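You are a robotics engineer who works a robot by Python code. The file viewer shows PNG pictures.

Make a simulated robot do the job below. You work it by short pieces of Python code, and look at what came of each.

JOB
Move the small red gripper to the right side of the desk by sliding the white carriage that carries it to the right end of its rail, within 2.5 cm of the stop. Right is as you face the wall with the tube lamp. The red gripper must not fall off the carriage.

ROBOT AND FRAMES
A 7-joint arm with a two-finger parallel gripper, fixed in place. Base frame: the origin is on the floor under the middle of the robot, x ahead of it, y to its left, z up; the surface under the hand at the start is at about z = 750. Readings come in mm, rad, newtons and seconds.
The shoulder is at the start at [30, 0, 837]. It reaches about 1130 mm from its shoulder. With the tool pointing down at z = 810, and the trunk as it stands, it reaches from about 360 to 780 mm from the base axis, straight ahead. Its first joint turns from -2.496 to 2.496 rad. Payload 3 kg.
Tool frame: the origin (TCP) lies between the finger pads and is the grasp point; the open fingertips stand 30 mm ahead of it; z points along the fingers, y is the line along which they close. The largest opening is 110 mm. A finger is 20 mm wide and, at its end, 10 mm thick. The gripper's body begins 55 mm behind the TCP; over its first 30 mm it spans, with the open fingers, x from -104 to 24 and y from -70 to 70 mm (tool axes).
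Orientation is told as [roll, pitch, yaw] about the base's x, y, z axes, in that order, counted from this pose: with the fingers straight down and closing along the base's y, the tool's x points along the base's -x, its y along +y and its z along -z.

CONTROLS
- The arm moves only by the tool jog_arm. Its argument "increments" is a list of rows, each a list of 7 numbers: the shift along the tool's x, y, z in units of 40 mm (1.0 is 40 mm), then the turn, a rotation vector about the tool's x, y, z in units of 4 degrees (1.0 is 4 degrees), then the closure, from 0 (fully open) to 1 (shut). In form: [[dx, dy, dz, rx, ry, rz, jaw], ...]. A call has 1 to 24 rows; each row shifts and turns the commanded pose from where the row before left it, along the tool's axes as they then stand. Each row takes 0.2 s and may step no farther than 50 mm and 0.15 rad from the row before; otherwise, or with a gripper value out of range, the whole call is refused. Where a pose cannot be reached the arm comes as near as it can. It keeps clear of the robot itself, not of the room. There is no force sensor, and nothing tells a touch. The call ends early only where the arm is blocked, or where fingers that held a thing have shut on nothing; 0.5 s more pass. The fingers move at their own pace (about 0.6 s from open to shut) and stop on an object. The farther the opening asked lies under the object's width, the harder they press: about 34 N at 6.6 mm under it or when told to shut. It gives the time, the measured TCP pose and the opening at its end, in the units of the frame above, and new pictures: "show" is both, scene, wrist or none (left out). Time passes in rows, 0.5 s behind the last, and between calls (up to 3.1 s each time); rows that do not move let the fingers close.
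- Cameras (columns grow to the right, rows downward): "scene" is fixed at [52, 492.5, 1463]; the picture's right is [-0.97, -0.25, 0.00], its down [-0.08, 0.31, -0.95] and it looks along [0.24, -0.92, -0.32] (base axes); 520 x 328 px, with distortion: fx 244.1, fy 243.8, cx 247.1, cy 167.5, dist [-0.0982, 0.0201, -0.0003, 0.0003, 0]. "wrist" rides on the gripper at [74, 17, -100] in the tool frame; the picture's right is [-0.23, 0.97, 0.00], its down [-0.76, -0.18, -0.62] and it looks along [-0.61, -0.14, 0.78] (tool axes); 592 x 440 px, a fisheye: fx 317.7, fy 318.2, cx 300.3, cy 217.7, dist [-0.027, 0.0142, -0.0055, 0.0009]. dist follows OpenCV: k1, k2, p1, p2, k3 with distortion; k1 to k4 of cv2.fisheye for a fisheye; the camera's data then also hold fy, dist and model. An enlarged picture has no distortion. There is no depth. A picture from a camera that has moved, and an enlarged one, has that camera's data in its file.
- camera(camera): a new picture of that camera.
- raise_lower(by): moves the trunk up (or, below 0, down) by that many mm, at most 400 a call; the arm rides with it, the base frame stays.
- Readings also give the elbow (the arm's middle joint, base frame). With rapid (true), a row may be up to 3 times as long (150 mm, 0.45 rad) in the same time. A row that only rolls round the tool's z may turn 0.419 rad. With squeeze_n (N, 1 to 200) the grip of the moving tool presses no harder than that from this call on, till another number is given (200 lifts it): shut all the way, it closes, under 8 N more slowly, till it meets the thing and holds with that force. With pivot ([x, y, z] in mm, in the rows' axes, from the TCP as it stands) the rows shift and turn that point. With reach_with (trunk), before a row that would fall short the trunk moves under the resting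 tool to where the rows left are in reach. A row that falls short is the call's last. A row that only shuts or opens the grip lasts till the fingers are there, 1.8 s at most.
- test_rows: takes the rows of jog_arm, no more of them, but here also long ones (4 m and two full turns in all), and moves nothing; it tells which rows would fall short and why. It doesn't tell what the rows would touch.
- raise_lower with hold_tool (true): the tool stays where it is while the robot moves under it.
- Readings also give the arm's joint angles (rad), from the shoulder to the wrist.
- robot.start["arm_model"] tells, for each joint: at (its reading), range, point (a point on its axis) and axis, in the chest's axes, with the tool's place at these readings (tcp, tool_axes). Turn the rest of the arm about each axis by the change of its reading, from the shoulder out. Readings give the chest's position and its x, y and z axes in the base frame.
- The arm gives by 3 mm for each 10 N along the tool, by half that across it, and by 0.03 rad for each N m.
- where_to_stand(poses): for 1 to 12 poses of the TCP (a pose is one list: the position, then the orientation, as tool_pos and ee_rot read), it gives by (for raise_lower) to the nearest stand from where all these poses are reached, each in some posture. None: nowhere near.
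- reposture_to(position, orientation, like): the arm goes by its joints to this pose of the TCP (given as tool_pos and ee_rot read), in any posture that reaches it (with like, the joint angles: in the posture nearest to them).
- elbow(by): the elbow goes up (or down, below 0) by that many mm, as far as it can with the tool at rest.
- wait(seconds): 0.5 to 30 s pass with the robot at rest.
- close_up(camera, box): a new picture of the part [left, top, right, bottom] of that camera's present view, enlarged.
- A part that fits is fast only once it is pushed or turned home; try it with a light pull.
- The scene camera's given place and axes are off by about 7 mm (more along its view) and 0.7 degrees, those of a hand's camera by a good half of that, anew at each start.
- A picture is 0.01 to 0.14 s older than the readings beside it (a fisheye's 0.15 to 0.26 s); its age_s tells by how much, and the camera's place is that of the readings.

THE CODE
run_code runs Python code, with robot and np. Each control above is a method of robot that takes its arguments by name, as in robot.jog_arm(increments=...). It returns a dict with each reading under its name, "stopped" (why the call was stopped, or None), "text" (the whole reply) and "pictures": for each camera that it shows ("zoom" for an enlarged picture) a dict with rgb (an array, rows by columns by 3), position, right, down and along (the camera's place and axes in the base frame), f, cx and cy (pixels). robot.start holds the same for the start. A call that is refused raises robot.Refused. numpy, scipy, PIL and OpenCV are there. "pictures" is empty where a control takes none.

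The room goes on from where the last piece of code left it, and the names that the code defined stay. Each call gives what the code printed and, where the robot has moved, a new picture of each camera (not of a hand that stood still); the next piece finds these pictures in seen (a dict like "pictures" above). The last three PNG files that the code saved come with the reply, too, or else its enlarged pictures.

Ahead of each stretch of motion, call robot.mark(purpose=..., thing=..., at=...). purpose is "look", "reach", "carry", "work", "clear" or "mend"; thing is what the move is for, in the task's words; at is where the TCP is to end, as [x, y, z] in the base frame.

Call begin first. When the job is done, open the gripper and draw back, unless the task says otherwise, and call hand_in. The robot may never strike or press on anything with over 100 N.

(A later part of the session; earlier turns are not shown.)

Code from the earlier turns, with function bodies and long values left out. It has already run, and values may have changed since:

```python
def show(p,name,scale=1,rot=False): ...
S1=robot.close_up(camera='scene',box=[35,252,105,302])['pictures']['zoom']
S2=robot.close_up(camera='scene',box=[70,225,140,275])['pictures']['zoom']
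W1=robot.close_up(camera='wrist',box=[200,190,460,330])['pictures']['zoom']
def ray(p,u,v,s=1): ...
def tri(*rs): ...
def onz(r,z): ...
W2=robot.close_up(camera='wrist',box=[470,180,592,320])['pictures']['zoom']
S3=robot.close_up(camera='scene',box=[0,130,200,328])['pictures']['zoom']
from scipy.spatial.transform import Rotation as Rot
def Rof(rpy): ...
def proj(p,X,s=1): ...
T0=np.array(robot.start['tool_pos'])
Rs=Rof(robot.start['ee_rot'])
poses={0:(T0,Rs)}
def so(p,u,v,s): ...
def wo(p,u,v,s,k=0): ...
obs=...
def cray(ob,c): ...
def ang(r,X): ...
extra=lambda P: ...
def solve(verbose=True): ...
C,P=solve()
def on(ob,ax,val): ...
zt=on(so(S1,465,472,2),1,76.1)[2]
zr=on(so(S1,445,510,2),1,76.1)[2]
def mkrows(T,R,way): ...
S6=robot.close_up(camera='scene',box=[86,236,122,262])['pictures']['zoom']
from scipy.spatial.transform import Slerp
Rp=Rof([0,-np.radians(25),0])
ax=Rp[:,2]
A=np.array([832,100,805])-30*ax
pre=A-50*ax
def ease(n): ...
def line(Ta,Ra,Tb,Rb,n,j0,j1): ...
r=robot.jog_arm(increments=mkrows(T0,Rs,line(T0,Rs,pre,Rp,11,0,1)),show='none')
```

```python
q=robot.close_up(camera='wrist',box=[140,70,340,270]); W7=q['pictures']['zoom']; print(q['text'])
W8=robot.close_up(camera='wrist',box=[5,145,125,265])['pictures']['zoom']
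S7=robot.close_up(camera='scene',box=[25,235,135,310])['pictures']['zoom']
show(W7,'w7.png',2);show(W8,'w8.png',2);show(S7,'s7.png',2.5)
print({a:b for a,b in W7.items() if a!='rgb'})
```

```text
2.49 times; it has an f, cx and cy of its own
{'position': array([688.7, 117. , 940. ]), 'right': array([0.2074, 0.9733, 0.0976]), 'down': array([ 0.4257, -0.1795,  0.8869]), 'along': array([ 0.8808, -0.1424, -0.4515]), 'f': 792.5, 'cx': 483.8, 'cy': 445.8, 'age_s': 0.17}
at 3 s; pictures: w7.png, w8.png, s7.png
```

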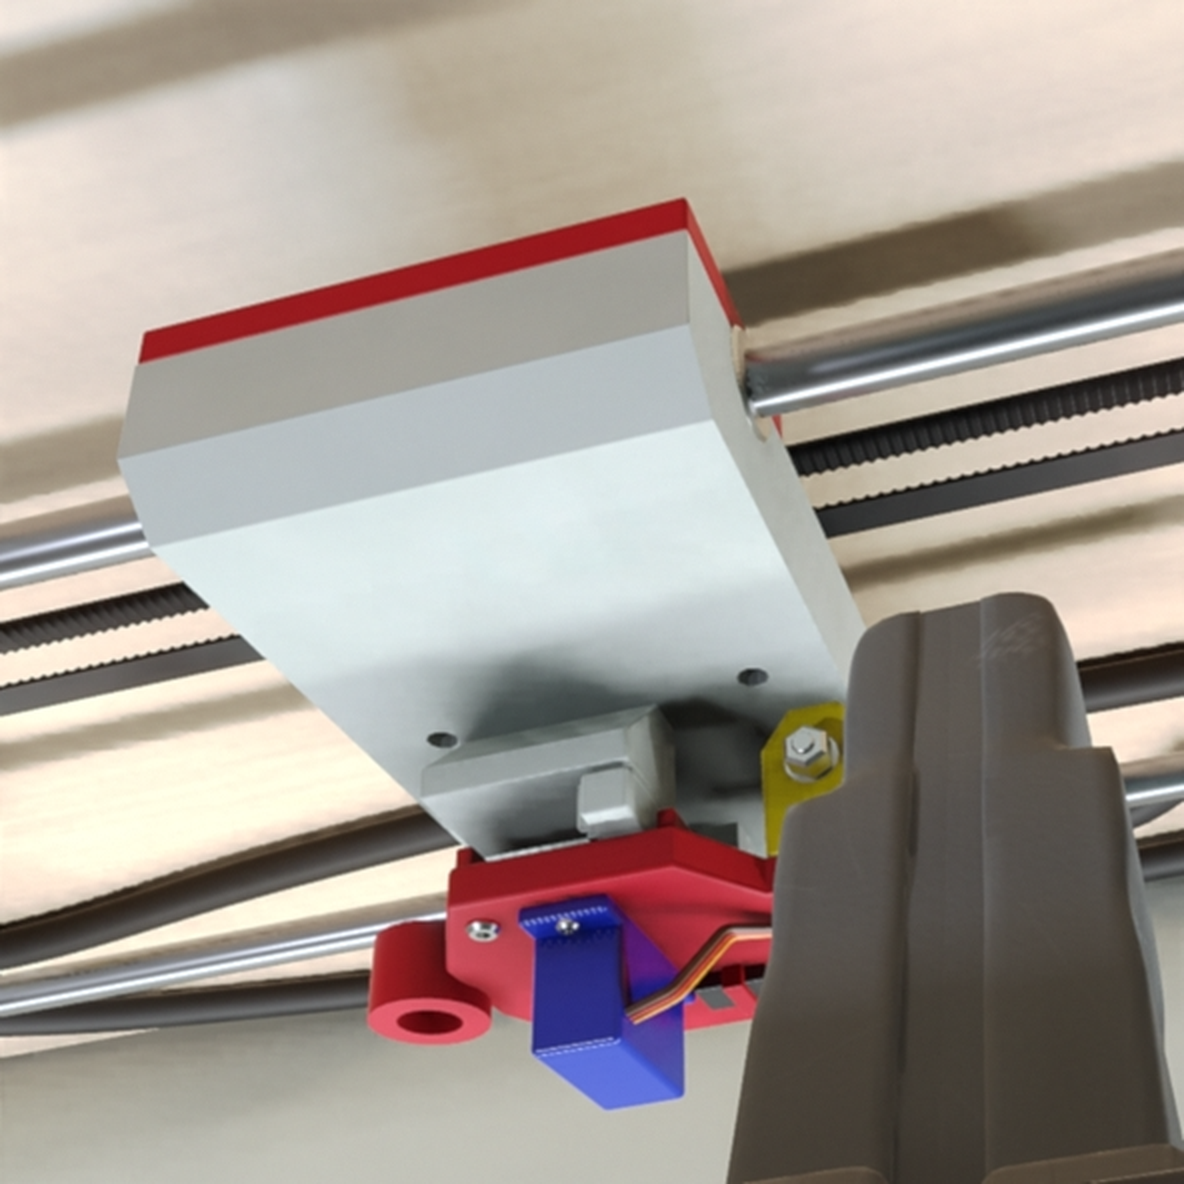

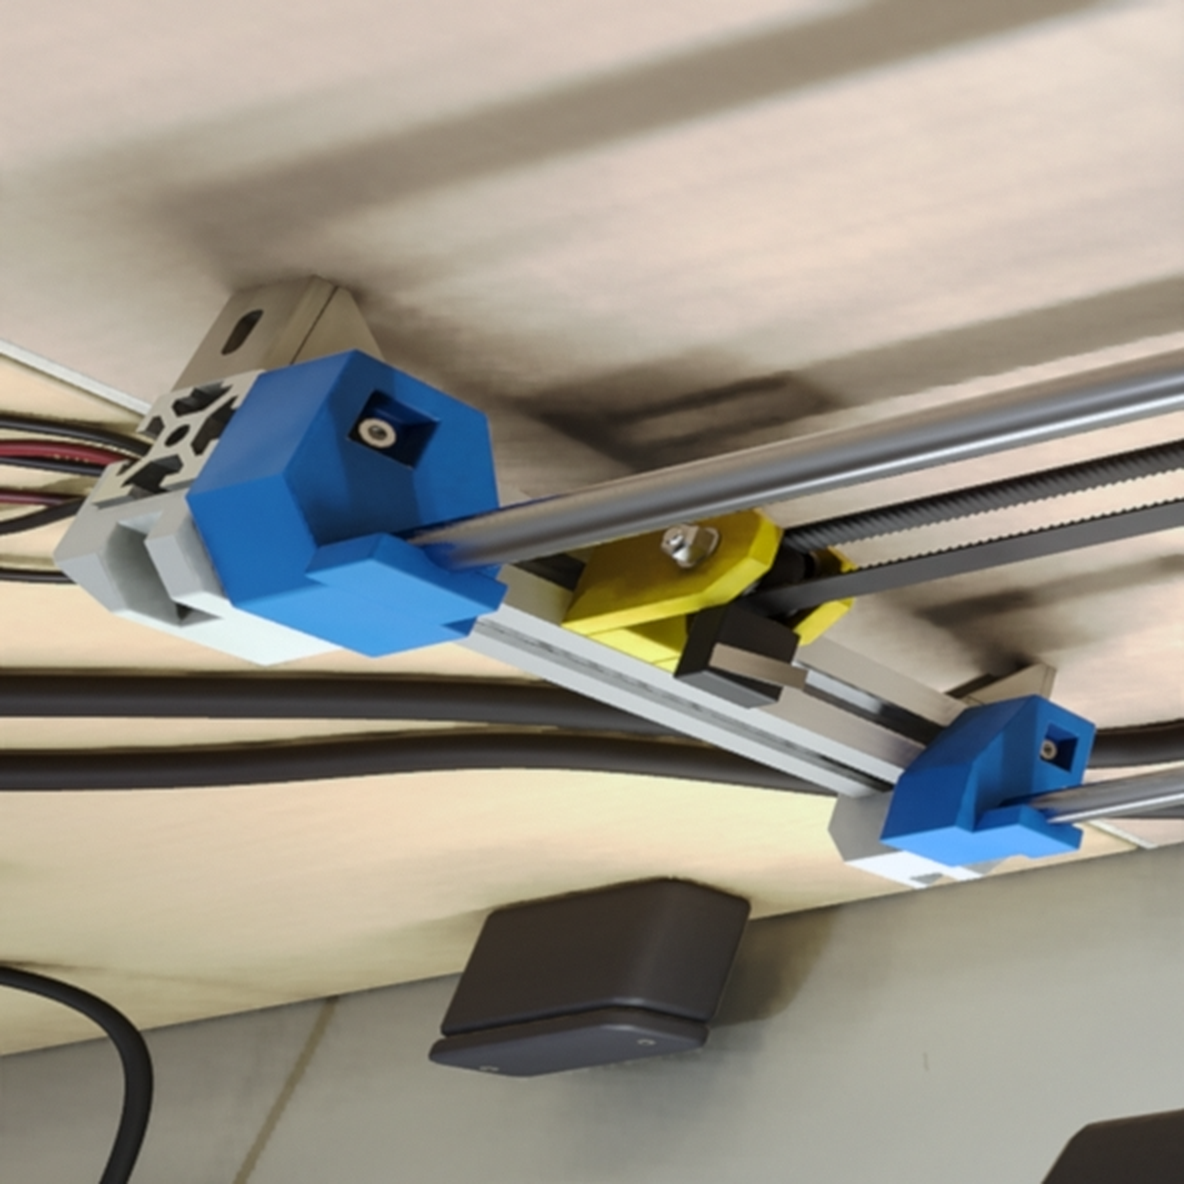

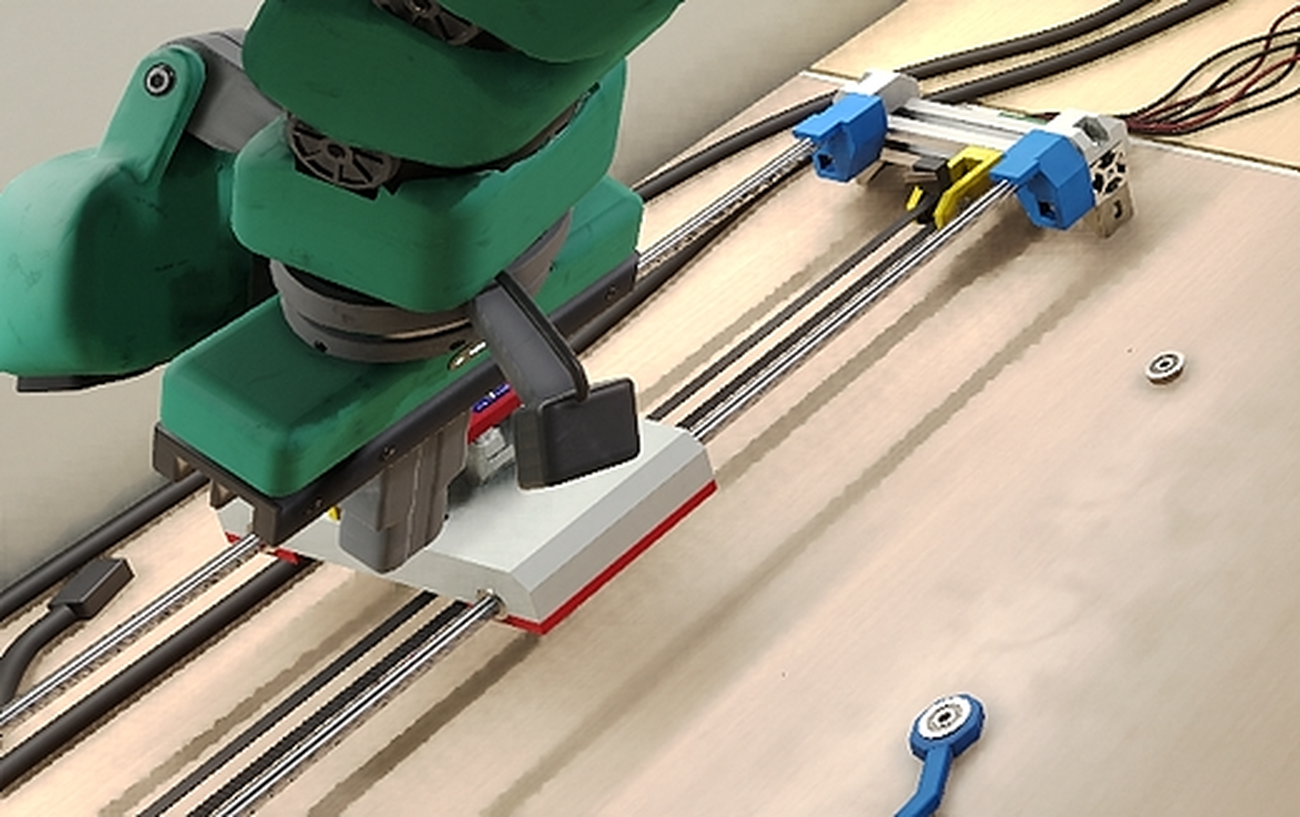

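```python
w0=robot.start['pictures']['wrist']
M0=np.c_[w0['right'],w0['down'],w0['along']]; Mt=Rs.T@M0; pt=Rs.T@(w0['position']-T0)
def poseof(p):
    M=np.c_[p['right'],p['down'],p['along']]; R=Rot.from_matrix(M@Mt.T).as_matrix(); return p['position']-R@pt,R
poses[1]=poseof(W7); print(poses[1][0])
obs['redLb'].append(wo(W7,685,197,2,1)); obs['redRb'].append(wo(W7,144,332,2,1))
obs['redLt'].append(wo(W7,687,229,2,1)); obs['redRt'].append(wo(W7,138,364,2,1))
obs.update({'topL':[so(S1,465,472,2),wo(W7,713,420,2,1)],'topR':[so(S1,673,304,2),wo(W7,153,549,2,1)],
'chL':[so(S1,492,493,2),wo(W7,690,324,2,1)],'chR':[so(S1,698,323,2),wo(W7,118,460,2,1)],
'hole1':[so(S1,384,408,2),wo(W7,752,677,2,1)],'hole2':[so(S1,528,299,2),wo(W7,442,740,2,1)],
'screw':[so(S1,479,237,2),wo(W7,483,932,2,1)],'ring':[so(S1,487,179,2),wo(W7,430,1021,2,1)],
'nut':[so(S1,346,398,2),wo(W7,803,742,2,1)],
'tabF1':[so(S6,722,399,2),wo(W8,397,562,2,1)],'tabF2':[so(S6,650,382,2),wo(W8,496,611,2,1)],
'tabB1':[so(S6,240,299,2),wo(W8,1023,825,2,1)],'tabB2':[so(S6,171,282,2),wo(W8,1078,848,2,1)],
'lever':[so(S6,444,389,2),wo(W8,803,688,2,1)],'swF':[so(S6,523,385,2),wo(W8,706,671,2,1)],'swB':[so(S6,464,369,2),wo(W8,777,701,2,1)],
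'prof':[so(S7,1109,173,2.5),wo(W1,161,641,2),wo(W8,178,435,2,1)]})
C,P=solve()
print('rod',on(wo(W7,752,381,2,1),1,P['topL'][1]),on(so(S1,445,510,2),1,P['topL'][1]))
def lineint(a,b):
    (o1,d1),(o2,d2)=cray(a,C),cray(b,C)
    t=np.linalg.solve(np.c_[d1[[0,2]],-d2[[0,2]]],(o2-o1)[[0,2]]); return (o1+t[0]*d1).round(1)
print('rod',lineint(wo(W7,900,351,2,1),so(S1,400,543,2)),'belt',lineint(wo(W7,900,506,2,1),so(S1,300,553,2)))
T1,R1=poses[1]
for u,v in((866,632),(918,612),(982,600),(1050,600)):
    o,d=cray(wo(W7,u,v,2,1),C); o=R1.T@(o-T1); d=R1.T@d; print((o+d*(30-o[2])/d[2]).round(1))
for u,v in((790,810),(845,785),(1090,745),(1112,748)):
    o,d=cray(wo(W7,u,v,2,1),C); o=R1.T@(o-T1); d=R1.T@d; print((o+d*(7-o[0])/d[0]).round(1))
```

```text
[797.39813389  99.91287881 880.31745666]
cost 19.386706322289825 [ -2.4946  -4.4269  -9.1394   0.0046  -0.003    0.0059   6.5769   0.5873  -3.5094   0.0003  -0.001   -0.0031 750.062  747.6966]
bearing [ 714.4 -116.3  754.5] [1.6 1.2 1.9] [0.0, 0.0]
wrench [664.1  45.4 758.5] [1.  0.7 1.4] [0.3, 0.4]
redLb [794.4  76.7 792.5] [1.1 0.6 1.2] [0.6, 0.1, 0.4]
redRb [794.1  11.6 792.4] [1.1 0.8 1.1] [0.2, 0.4, 0.1]
redLt [795.1  76.6 796.5] [1.1 0.6 1.1] [0.3, 0.7, 0.2]
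redRt [794.7  11.  796.6] [1.1 0.8 1.1] [0.2, 0.3, 0.0]
d1 [742.   41.5 750.1] [1.2 0.7 1.4] [0.4, 0.5]
d2 [ 739.2 -123.3  750. ] [1.3 1.1 1.4] [0.3, 0.4]
e1 [ 472.5 -426.4  747.7] [1.4 2.5 1.8] [0.2, 0.3]
e2 [ 509.8 -432.9  747.7] [1.5 2.5 1.8] [0.2, 0.3]
e3 [ 568.3 -327.4  747.7] [1.3 2.  1.8] [0.4, 0.5]
e4 [ 579.2 -446.9  747.7] [1.6 2.7 1.8] [0.1, 0.2]
e5 [ 567.1 -598.9  747.7] [1.9 3.6 1.8] [0.2, 0.3]
e6 [ 637.  -485.8  747.7] [1.8 3.  1.8] [0.2, 0.4]
e7 [ 683.6 -490.7  747.7] [2.  3.1 1.8] [0.2, 0.3]
e8 [ 684.4 -392.2  747.7] [1.8 2.5 1.8] [0.2, 0.3]
e9 [ 740.8 -456.9  747.7] [2.2 3.  1.8] [0.1, 0.2]
ea [ 402.2 -243.9  747.6] [1.2 1.5 1.8] [0.5, 0.9]
topL [801.2  76.7 818.4] [2.4 1.  2.4] [0.0, 0.0]
topR [799.7  12.8 819.7] [2.9 2.5 2.9] [0.2, 0.1]
chL [792.1  77.7 814.1] [2.  0.9 2.2] [0.4, 0.3]
chR [794.1  11.3 811.5] [2.4 2.1 2.5] [0.4, 0.3]
hole1 [847.4  65.3 817.9] [3.4 1.2 2.5] [0.3, 0.2]
hole2 [850.2  19.6 815.6] [13.2  7.6  9.8] [0.3, 0.2]
screw [849.7  27.3 846.8] [3.9 2.1 2.3] [0.2, 0.2]
ring [869.4   9.2 848.4] [3.2 1.8 1.8] [0.1, 0.0]
nut [852.9  70.2 825.7] [3.  1.  2.1] [0.2, 0.1]
tabF1 [ 810.8 -150.3  803.6] [1.4 1.7 1.4] [0.5, 0.5]
tabF2 [ 821.9 -146.8  806.9] [1.5 1.7 1.4] [0.2, 0.2]
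tabB1 [ 915.3 -147.1  806.8] [2.4 2.3 1.8] [0.7, 0.9]
tabB2 [ 929.5 -146.9  807.3] [2.6 2.4 1.9] [0.2, 0.2]
lever [ 862.1 -140.4  802.1] [1.9 2.  1.6] [0.3, 0.3]
swF [ 849.2 -144.3  803.8] [1.7 1.9 1.5] [0.8, 0.9]
swB [ 861.1 -144.   804.2] [1.8 2.  1.6] [0.1, 0.1]
prof [ 799.3 -185.3  780.5] [1.2 1.2 1.4] [0.1, 0.0, 0.2]
rod [815.9  76.7 798.7] [815.   76.7 800.2]
rod [810.4  95.8 805.2] belt [850.3  86.8 792.3]
[ 9.5 -8.8 30. ]
[10.4 -3.4 30. ]
[10.3  2.7 30. ]
[ 8.9  9.  30. ]
[  7.  -14.9   6.2]
[  7.  -10.2   8.4]
[ 7.  11.   7.3]
[ 7.  12.8  6.2]
at 3 s; pictures: none, as the robot has not moved
```

```python
A=np.array([834.5,94,804.5])-30*ax
robot.mark(purpose='reach',thing='white carriage',at=A.round(1).tolist())
r=robot.jog_arm(increments=mkrows(pre,Rp,line(pre,Rp,A,Rp,5,1,1)),show='none')
print(A,r['text'])
W9=robot.close_up(camera='wrist',box=[130,70,370,290])['pictures']['zoom']
S8=robot.close_up(camera='scene',box=[30,258,100,308])['pictures']['zoom']
T,R=poseof(W9);print(T,'tip',T+30*R[:,2])
show(W9,'w9.png',1.6);show(S8,'s8.png',2)
```

```text
[821.82145215  94.         831.68923361] clock: 4.8
tool_pos: [822.3, 94.6, 833.1]
ee_rot: [0.002, -0.434, -0.004]
finger_gap: 0.2
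joint angles: [-0.094, 0.37, -0.033, 0.197, -0.051, 0.271, 0.19]
elbow: [506.3, 65.4, 1150.5]
joints allow a turn about the tool's z of: [3.142, -3.316]
trunk travel left (down, up): [-215.0, 275.0]
chest position: [1.0, 0.5, 920.8]
chest axes: [[1.0, -0.0001, -0.0008], [0.0001, 1.0, 0.0], [0.0008, 0.0, 1.0]]
[820.61384334  93.84278551 833.13172213] tip [833.28149348  93.77926113 805.93748368]
at 5 s; pictures: scene, wrist, w9.png, s8.png
```

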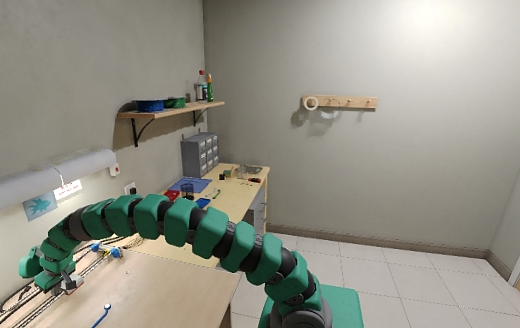

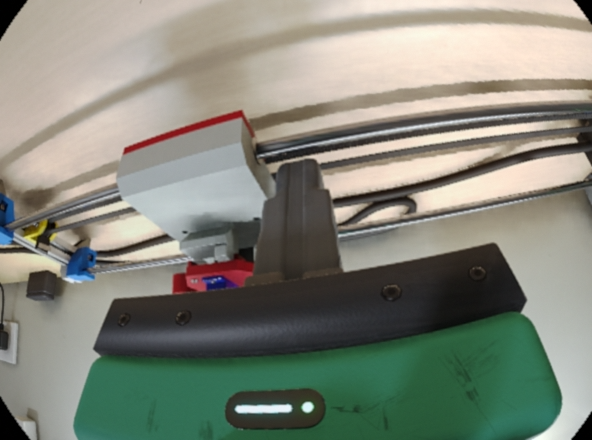

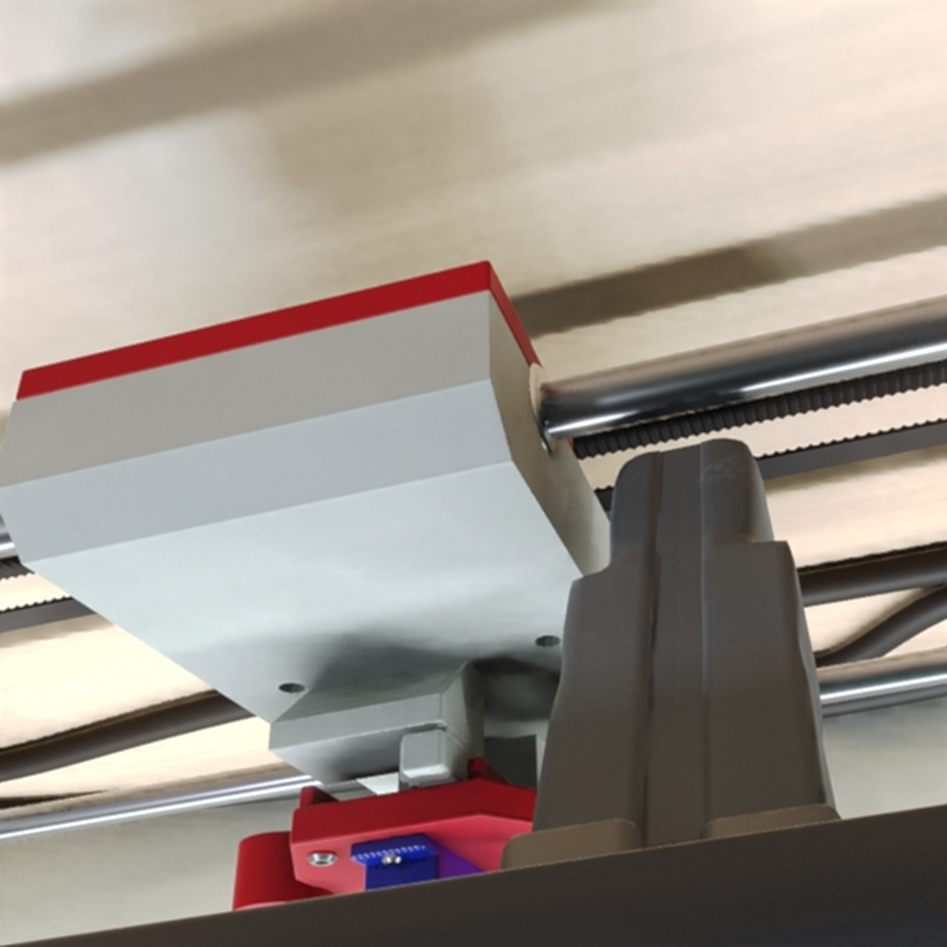

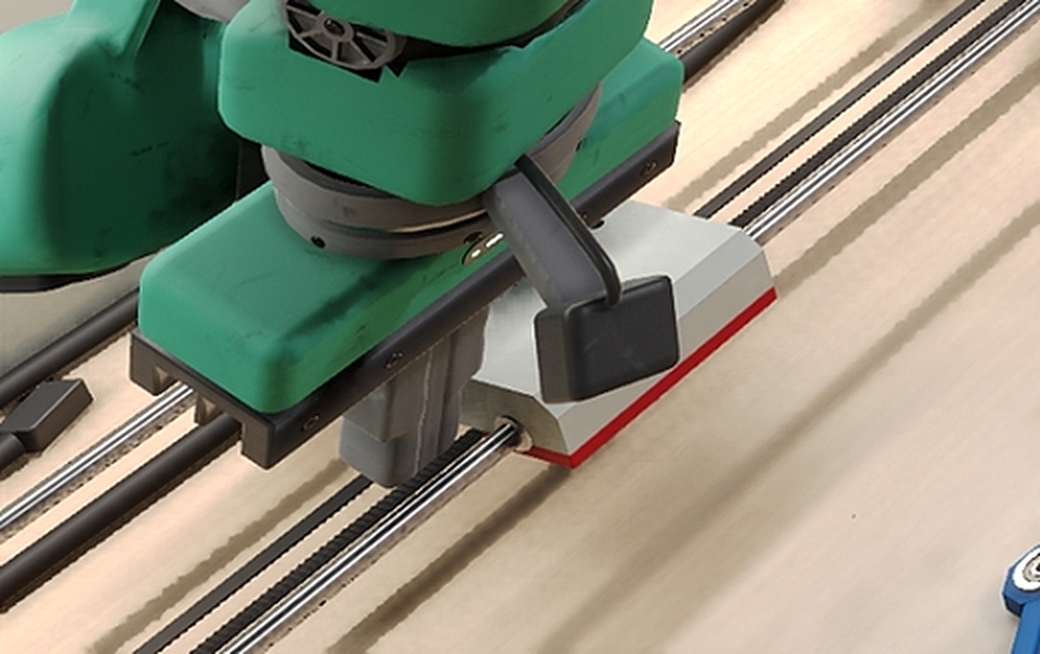

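```python
B=A.copy(); B[1]=-59.5
robot.mark(purpose='work',thing='white carriage',at=B.round(1).tolist())
r=robot.jog_arm(increments=mkrows(A,Rp,line(A,Rp,B,Rp,24,1,1)),show='none')
print(B,r['text'])
W10=robot.close_up(camera='wrist',box=[50,70,340,300])['pictures']['zoom']
S9=robot.close_up(camera='scene',box=[70,230,140,280])['pictures']['zoom']
T,R=poseof(W10);print(T,'tip',T+30*R[:,2])
show(W10,'w10.png',2);show(S9,'s9.png',2)
```

```text
[821.82145215 -59.5        831.68923361] clock: 10.1
tool_pos: [819.6, -56.7, 833.1]
ee_rot: [0.006, -0.437, 0.001]
finger_gap: 0.2
joint angles: [-0.005, 0.365, 0.07, 0.204, -0.005, 0.265, -0.127]
elbow: [505.2, -38.2, 1154.4]
joints allow a turn about the tool's z of: [3.316, -3.142]
trunk travel left (down, up): [-215.0, 275.0]
chest position: [1.1, 0.6, 920.7]
chest axes: [[1.0, 0.0, -0.0009], [0.0, 1.0, -0.0001], [0.0009, 0.0001, 1.0]]
[820.54839616 -56.08031094 832.40341956] tip [833.20081847 -55.98394582 805.20218938]
at 10 s; pictures: scene, wrist, w10.png, s9.png
```

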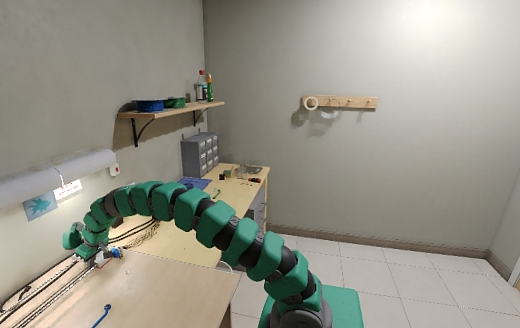

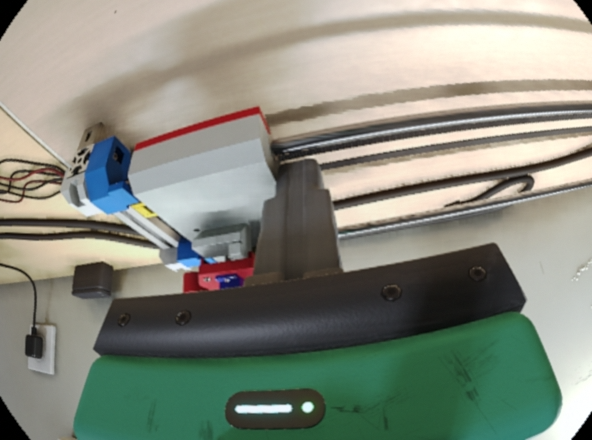

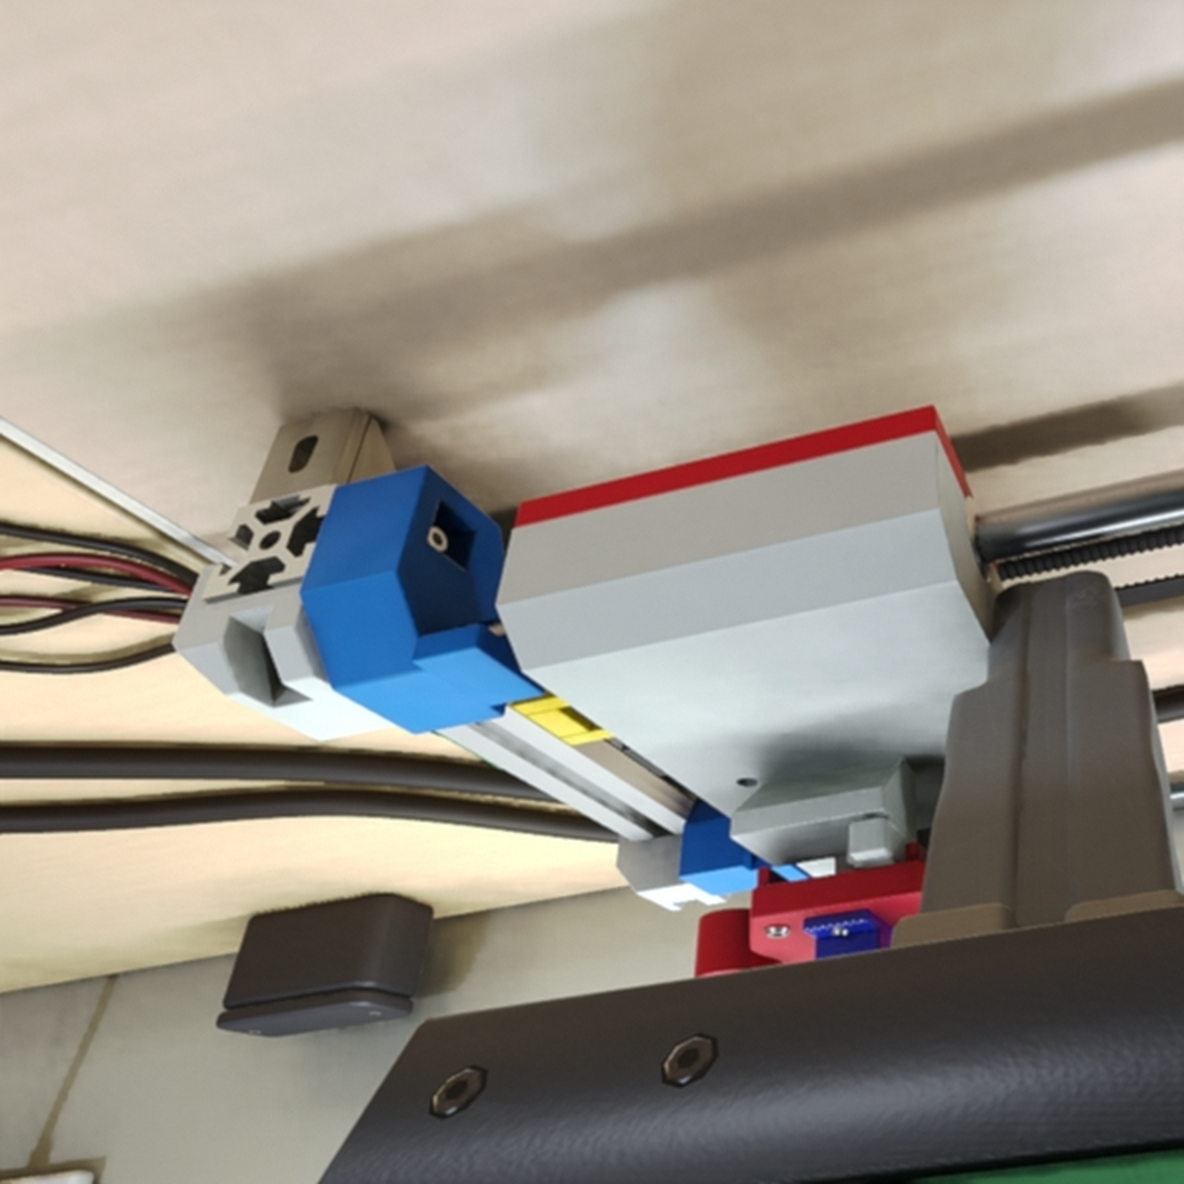

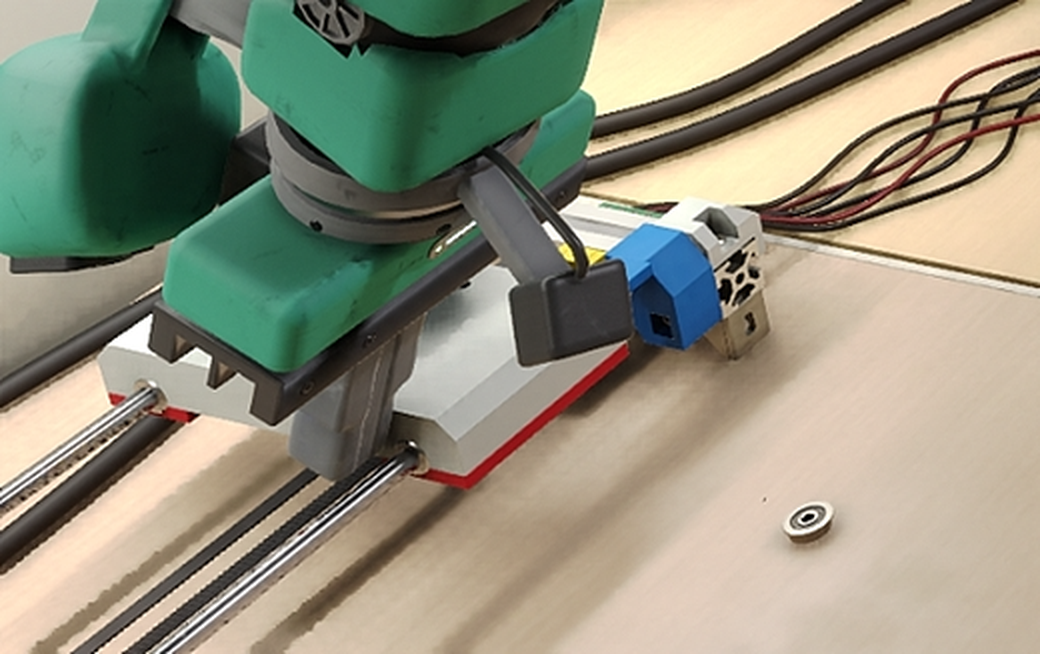

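```python
poses[2]=poseof(W9); poses[3]=poseof(W10)
obs['redLb'].append(wo(W9,488,260,1.6,2)); obs['redRb'].append(wo(W9,22,371,1.6,2))
obs['topL'].append(wo(W9,512,461,1.6,2)); obs['hole1'].append(wo(W9,547,641,1.6,2)); obs['hole2'].append(wo(W9,291,688,1.6,2)); obs['screw'].append(wo(W9,322,860,1.6,2))
obs['prof'].append(wo(W10,269,541,2,3))
obs['blk1']=[wo(W8,356,349,2,1),wo(W10,428,465,2,3),so(S9,684,351,2)]
obs['blk2']=[wo(W8,283,476,2,1),wo(W10,397,572,2,3),so(S9,673,296,2)]
obs['bscrew']=[wo(W8,377,433,2,1),wo(W10,437,539,2,3)]
obs['tabF1']=[so(S6,722,399,2),wo(W8,385,562,2,1),wo(W10,477,646,2,3)]
obs['nLb']=[wo(W10,933,404,2,3),so(S9,467,490,2)]
obs['nRb']=[wo(W10,520,503,2,3),so(S9,629,355,2)]
extra=lambda P:[(P['redLb'][2]-P['redRb'][2])/.3,(P['redLt'][2]-P['redRt'][2])/.3,(P['nLb'][2]-P['redLb'][2])/.3,(P['nRb'][2]-P['redRb'][2])/.3]
C,P=solve(False)
for n in ('redLb','redRb','nLb','nRb','tabF1','tabF2','tabB1','tabB2','lever','swF','blk1','blk2','prof'): print(n,P[n].round(1))
print('idler tip',on(wo(W8,783,535,2,1),0,843),on(so(S6,525,470,2),0,843))
```

```text
redLb [794.5  77.  791. ]
redRb [794.2  11.8 791. ]
nLb [793.8 -65.8 791. ]
nRb [ 793.6 -130.7  791. ]
tabF1 [ 808.8 -148.2  803.3]
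tabF2 [ 822.1 -146.6  805.2]
tabB1 [ 915.8 -146.9  804.8]
tabB2 [ 930.  -146.7  805.2]
lever [ 862.3 -140.2  800.3]
swF [ 849.4 -144.1  802. ]
blk1 [ 799.5 -156.8  770. ]
blk2 [ 799.1 -156.5  793.3]
prof [ 799.6 -185.4  778.7]
idler tip [ 843.  -128.2  782.8] [ 843.  -136.1  790.3]
at 10 s; pictures: none, as the robot has not moved
```

```python
B2=B+[0,-5,0]
robot.mark(purpose='work',thing='white carriage',at=B2.round(1).tolist())
r=robot.jog_arm(increments=mkrows(B,Rp,line(B,Rp,B2,Rp,3,1,1)),show='none')
print(B2,r['text'])
W11=robot.close_up(camera='wrist',box=[50,70,340,300])['pictures']['zoom']
S10=robot.close_up(camera='scene',box=[70,230,140,280])['pictures']['zoom']
T,R=poseof(W11);print(T,'tip',T+30*R[:,2])
show(W11,'w11.png',2);show(S10,'s10.png',2)
```

```text
[821.82145215 -64.5        831.68923361] clock: 11.0
tool_pos: [821.2, -61.1, 833.7]
ee_rot: [0.006, -0.435, 0.001]
finger_gap: 0.2
joint angles: [-0.003, 0.367, 0.072, 0.202, -0.002, 0.267, -0.14]
elbow: [505.6, -46.0, 1154.7]
joints allow a turn about the tool's z of: [3.316, -3.142]
trunk travel left (down, up): [-215.0, 275.0]
chest position: [1.1, 0.7, 920.7]
chest axes: [[1.0, 0.0, -0.0008], [0.0, 1.0, -0.0002], [0.0008, 0.0002, 1.0]]
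[821.53977144 -62.72550773 833.34775222] tip [834.14021597 -62.70850842 806.12224014]
at 11 s; pictures: scene, wrist, w11.png, s10.png
```

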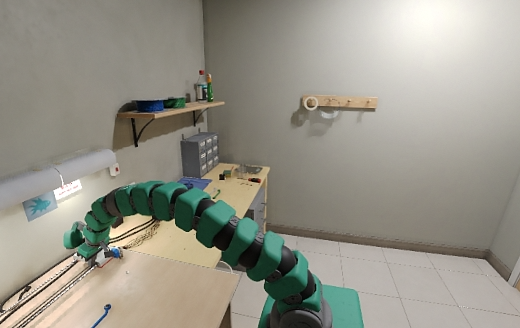

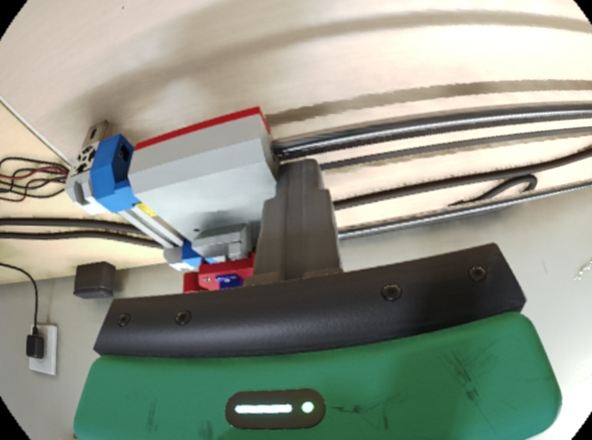

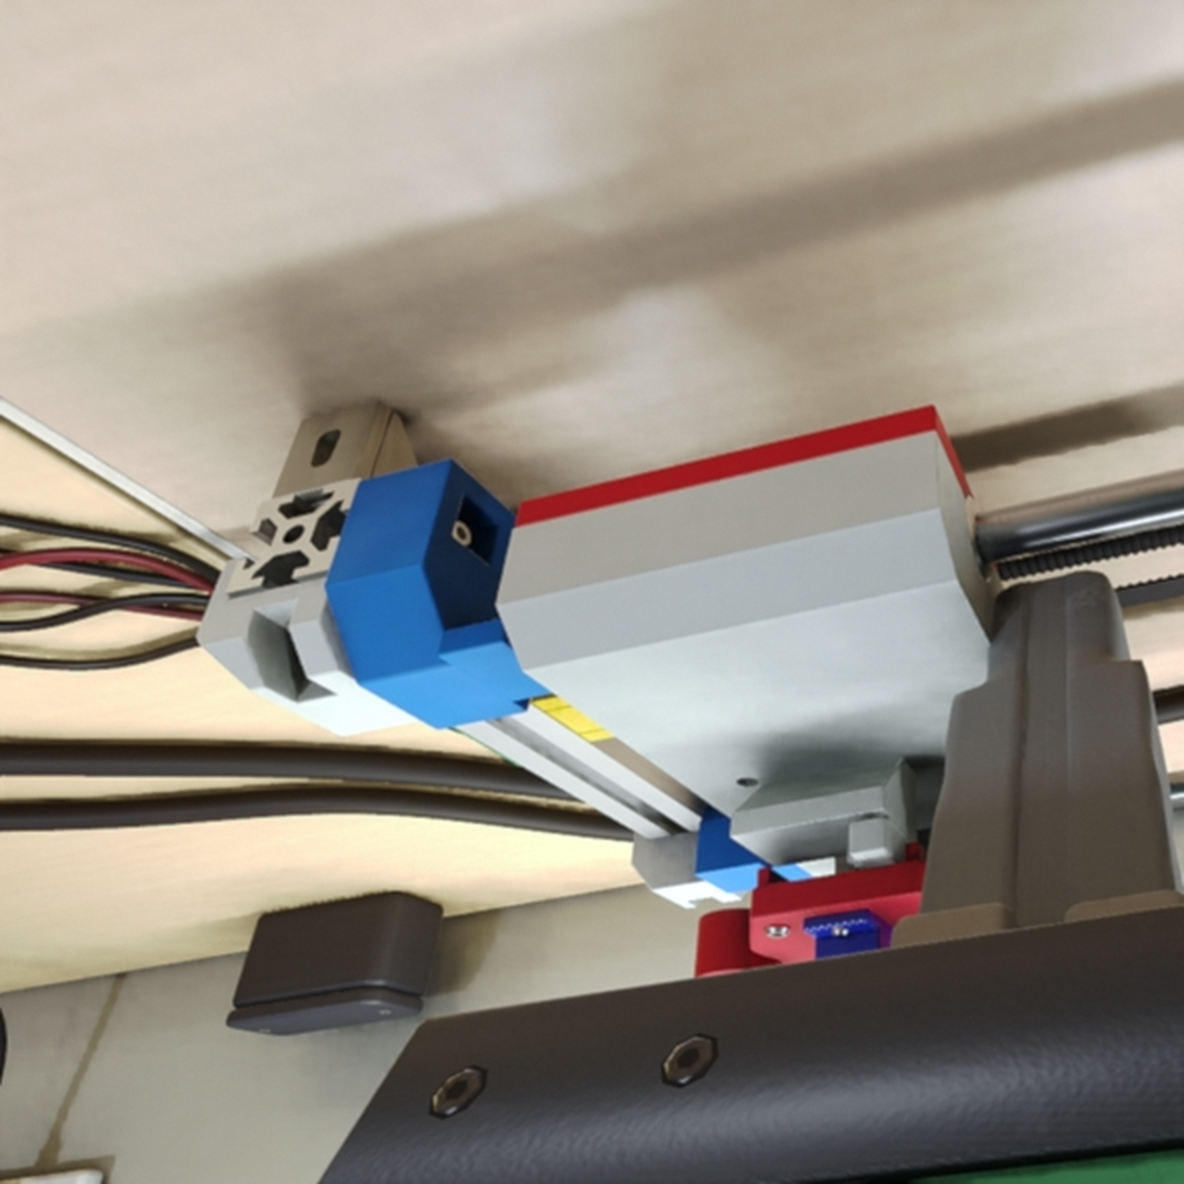

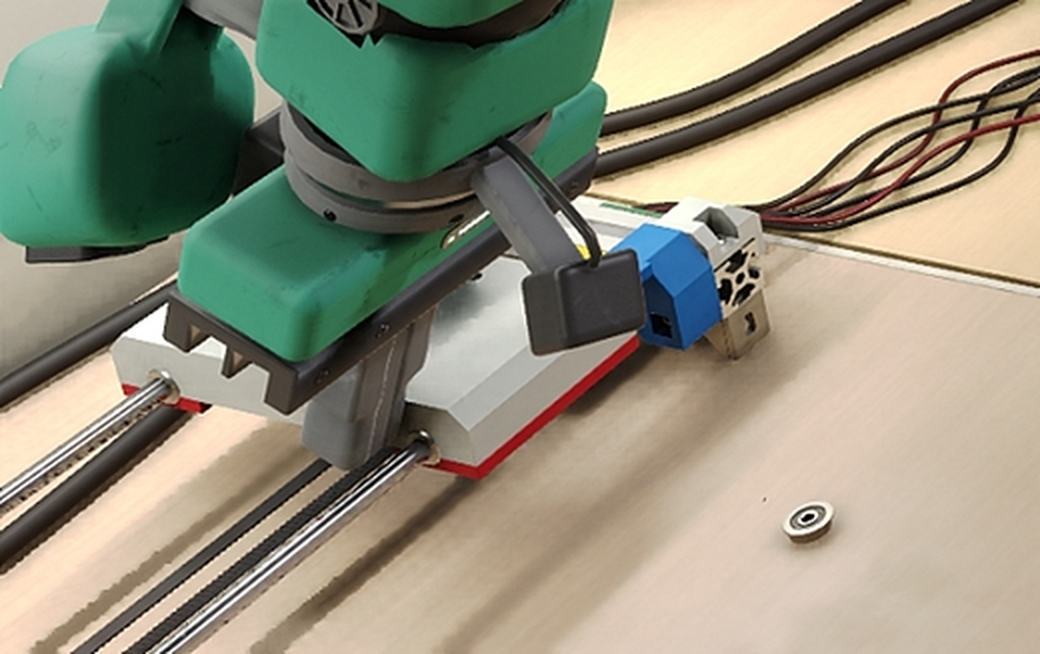

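```python
offs=[([0,5,0],1),([-2,11,4],1),([-8,16,17],1),([-19,20,38],1),([-35,23,62],1),([-54,25,84],.7),([-72,27,101],.35),([-85,28,112],0),([-90,28,116],0)]
way=[(B2+np.array(o),Rp,j) for o,j in offs]
rows=mkrows(B2,Rp,way)
t=robot.test_rows(increments=rows)['text']; print(t)
if 'every row' in t:
    robot.mark(purpose='clear',thing='white carriage',at=way[-1][0].round(1).tolist())
    r=robot.jog_arm(increments=rows,show='none'); print(r['text'])
    W12=robot.close_up(camera='wrist',box=[150,70,330,230])['pictures']['zoom']
    S11=robot.close_up(camera='scene',box=[70,230,140,280])['pictures']['zoom']
    show(W12,'w12.png',2);show(S11,'s11.png',2)
```

```text
every row is in reach
clock: 13.2
tool_pos: [730.2, -35.6, 949.0]
ee_rot: [-0.002, -0.44, 0.003]
finger_gap: 110.0
joint angles: [0.01, 0.23, 0.044, 0.312, -0.045, 0.253, -0.061]
elbow: [417.6, -24.8, 1275.8]
joints allow a turn about the tool's z of: [3.142, -2.967]
trunk travel left (down, up): [-215.0, 275.0]
chest position: [0.8, 0.5, 920.7]
chest axes: [[1.0, 0.0, -0.0006], [0.0, 1.0, 0.0], [0.0006, 0.0, 1.0]]
at 13 s; pictures: scene, wrist, w12.png, s11.png
```

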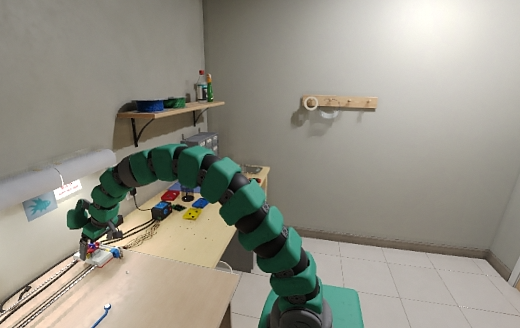

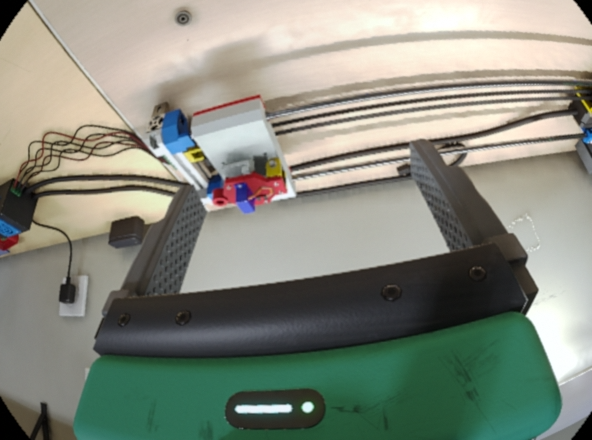

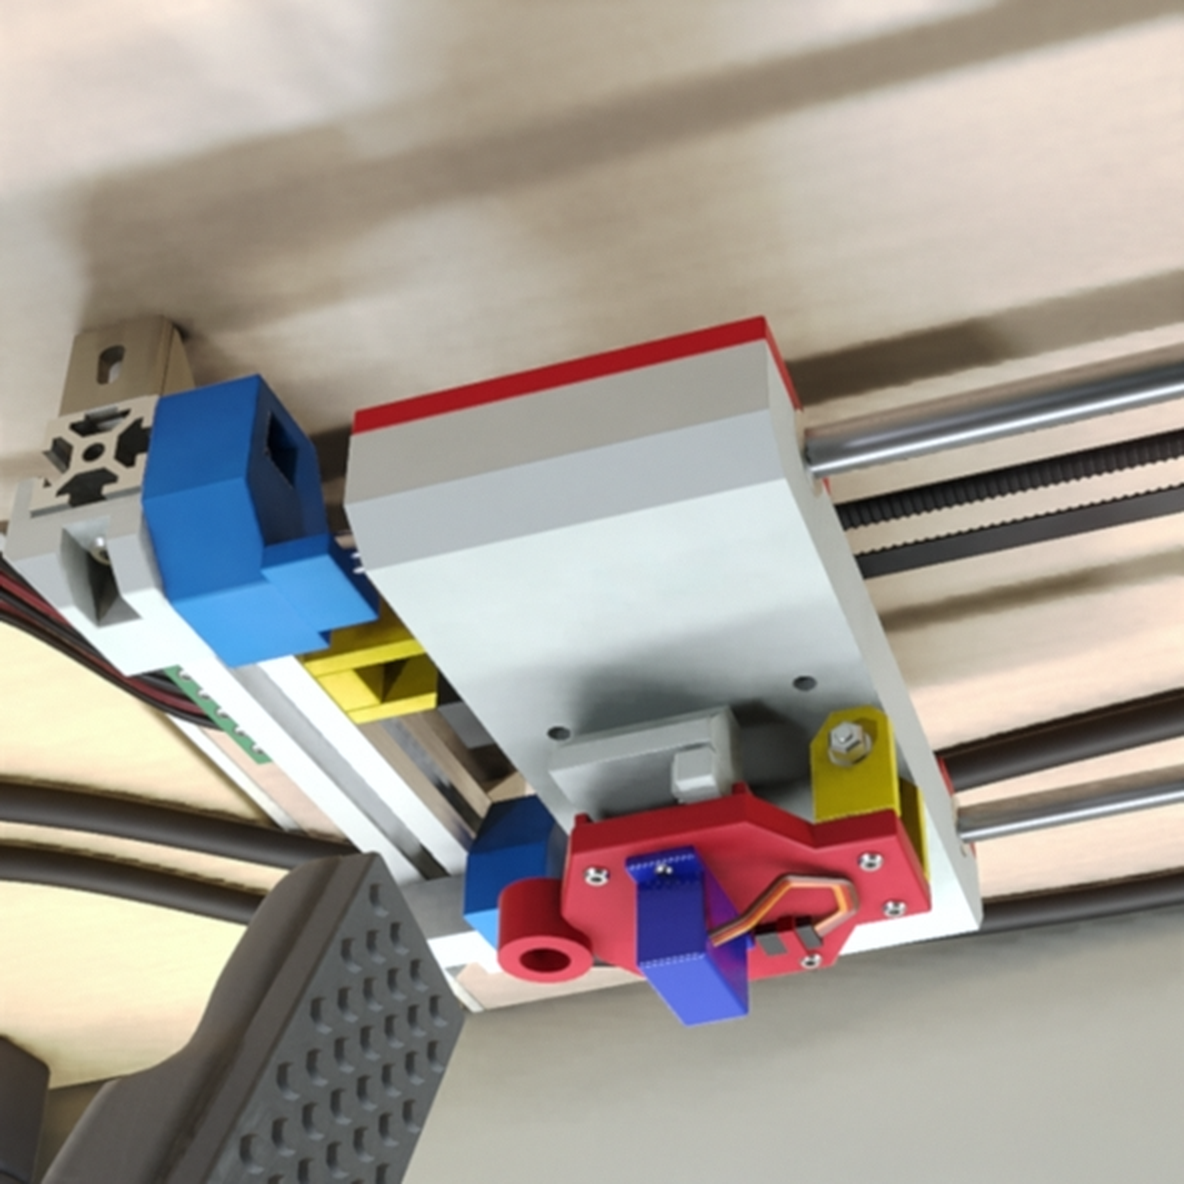

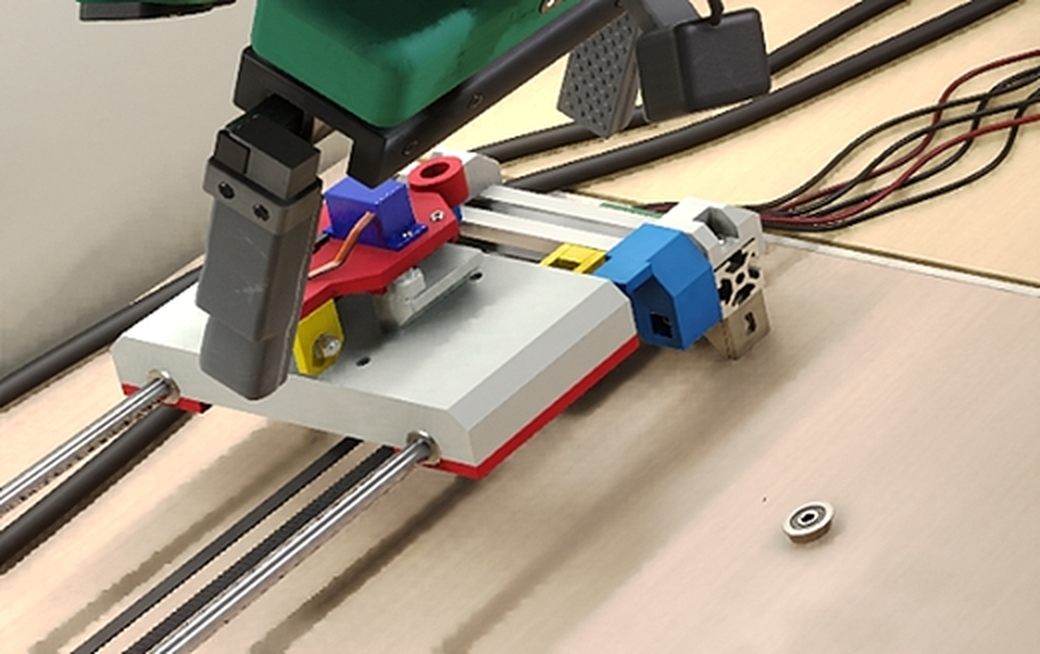

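```python
poses[4]=poseof(W12)
obs['prof'].append(wo(W12,94,452,2,4)); obs['blk1'].append(wo(W12,259,374,2,4)); obs['tabF2'].append(wo(W12,375,618,2,4))
obs['fRb']=[wo(W12,356,411,2,4),so(S11,640,345,2)]; obs['fLb']=[wo(W12,764,315,2,4),so(S11,480,479,2)]
C,P=solve(False)
for n in ('fRb','fLb','tabF2','blk1','lever'): print(n,P[n].round(1))
print('gap to tab',P['fRb'][1]-P['tabF2'][1],'to block',P['fRb'][1]-P['blk1'][1])
```

```text
fRb [ 792.8 -134.8  791.7]
fLb [793.6 -70.1 791.2]
tabF2 [ 822.1 -146.7  805.1]
blk1 [ 799.6 -157.1  769.8]
lever [ 862.3 -140.2  800.2]
gap to tab 11.923502372758918 to block 22.2574366966835
at 13 s; pictures: none, as the robot has not moved
```

Request:
hand_in()

```text
Handed in.
```

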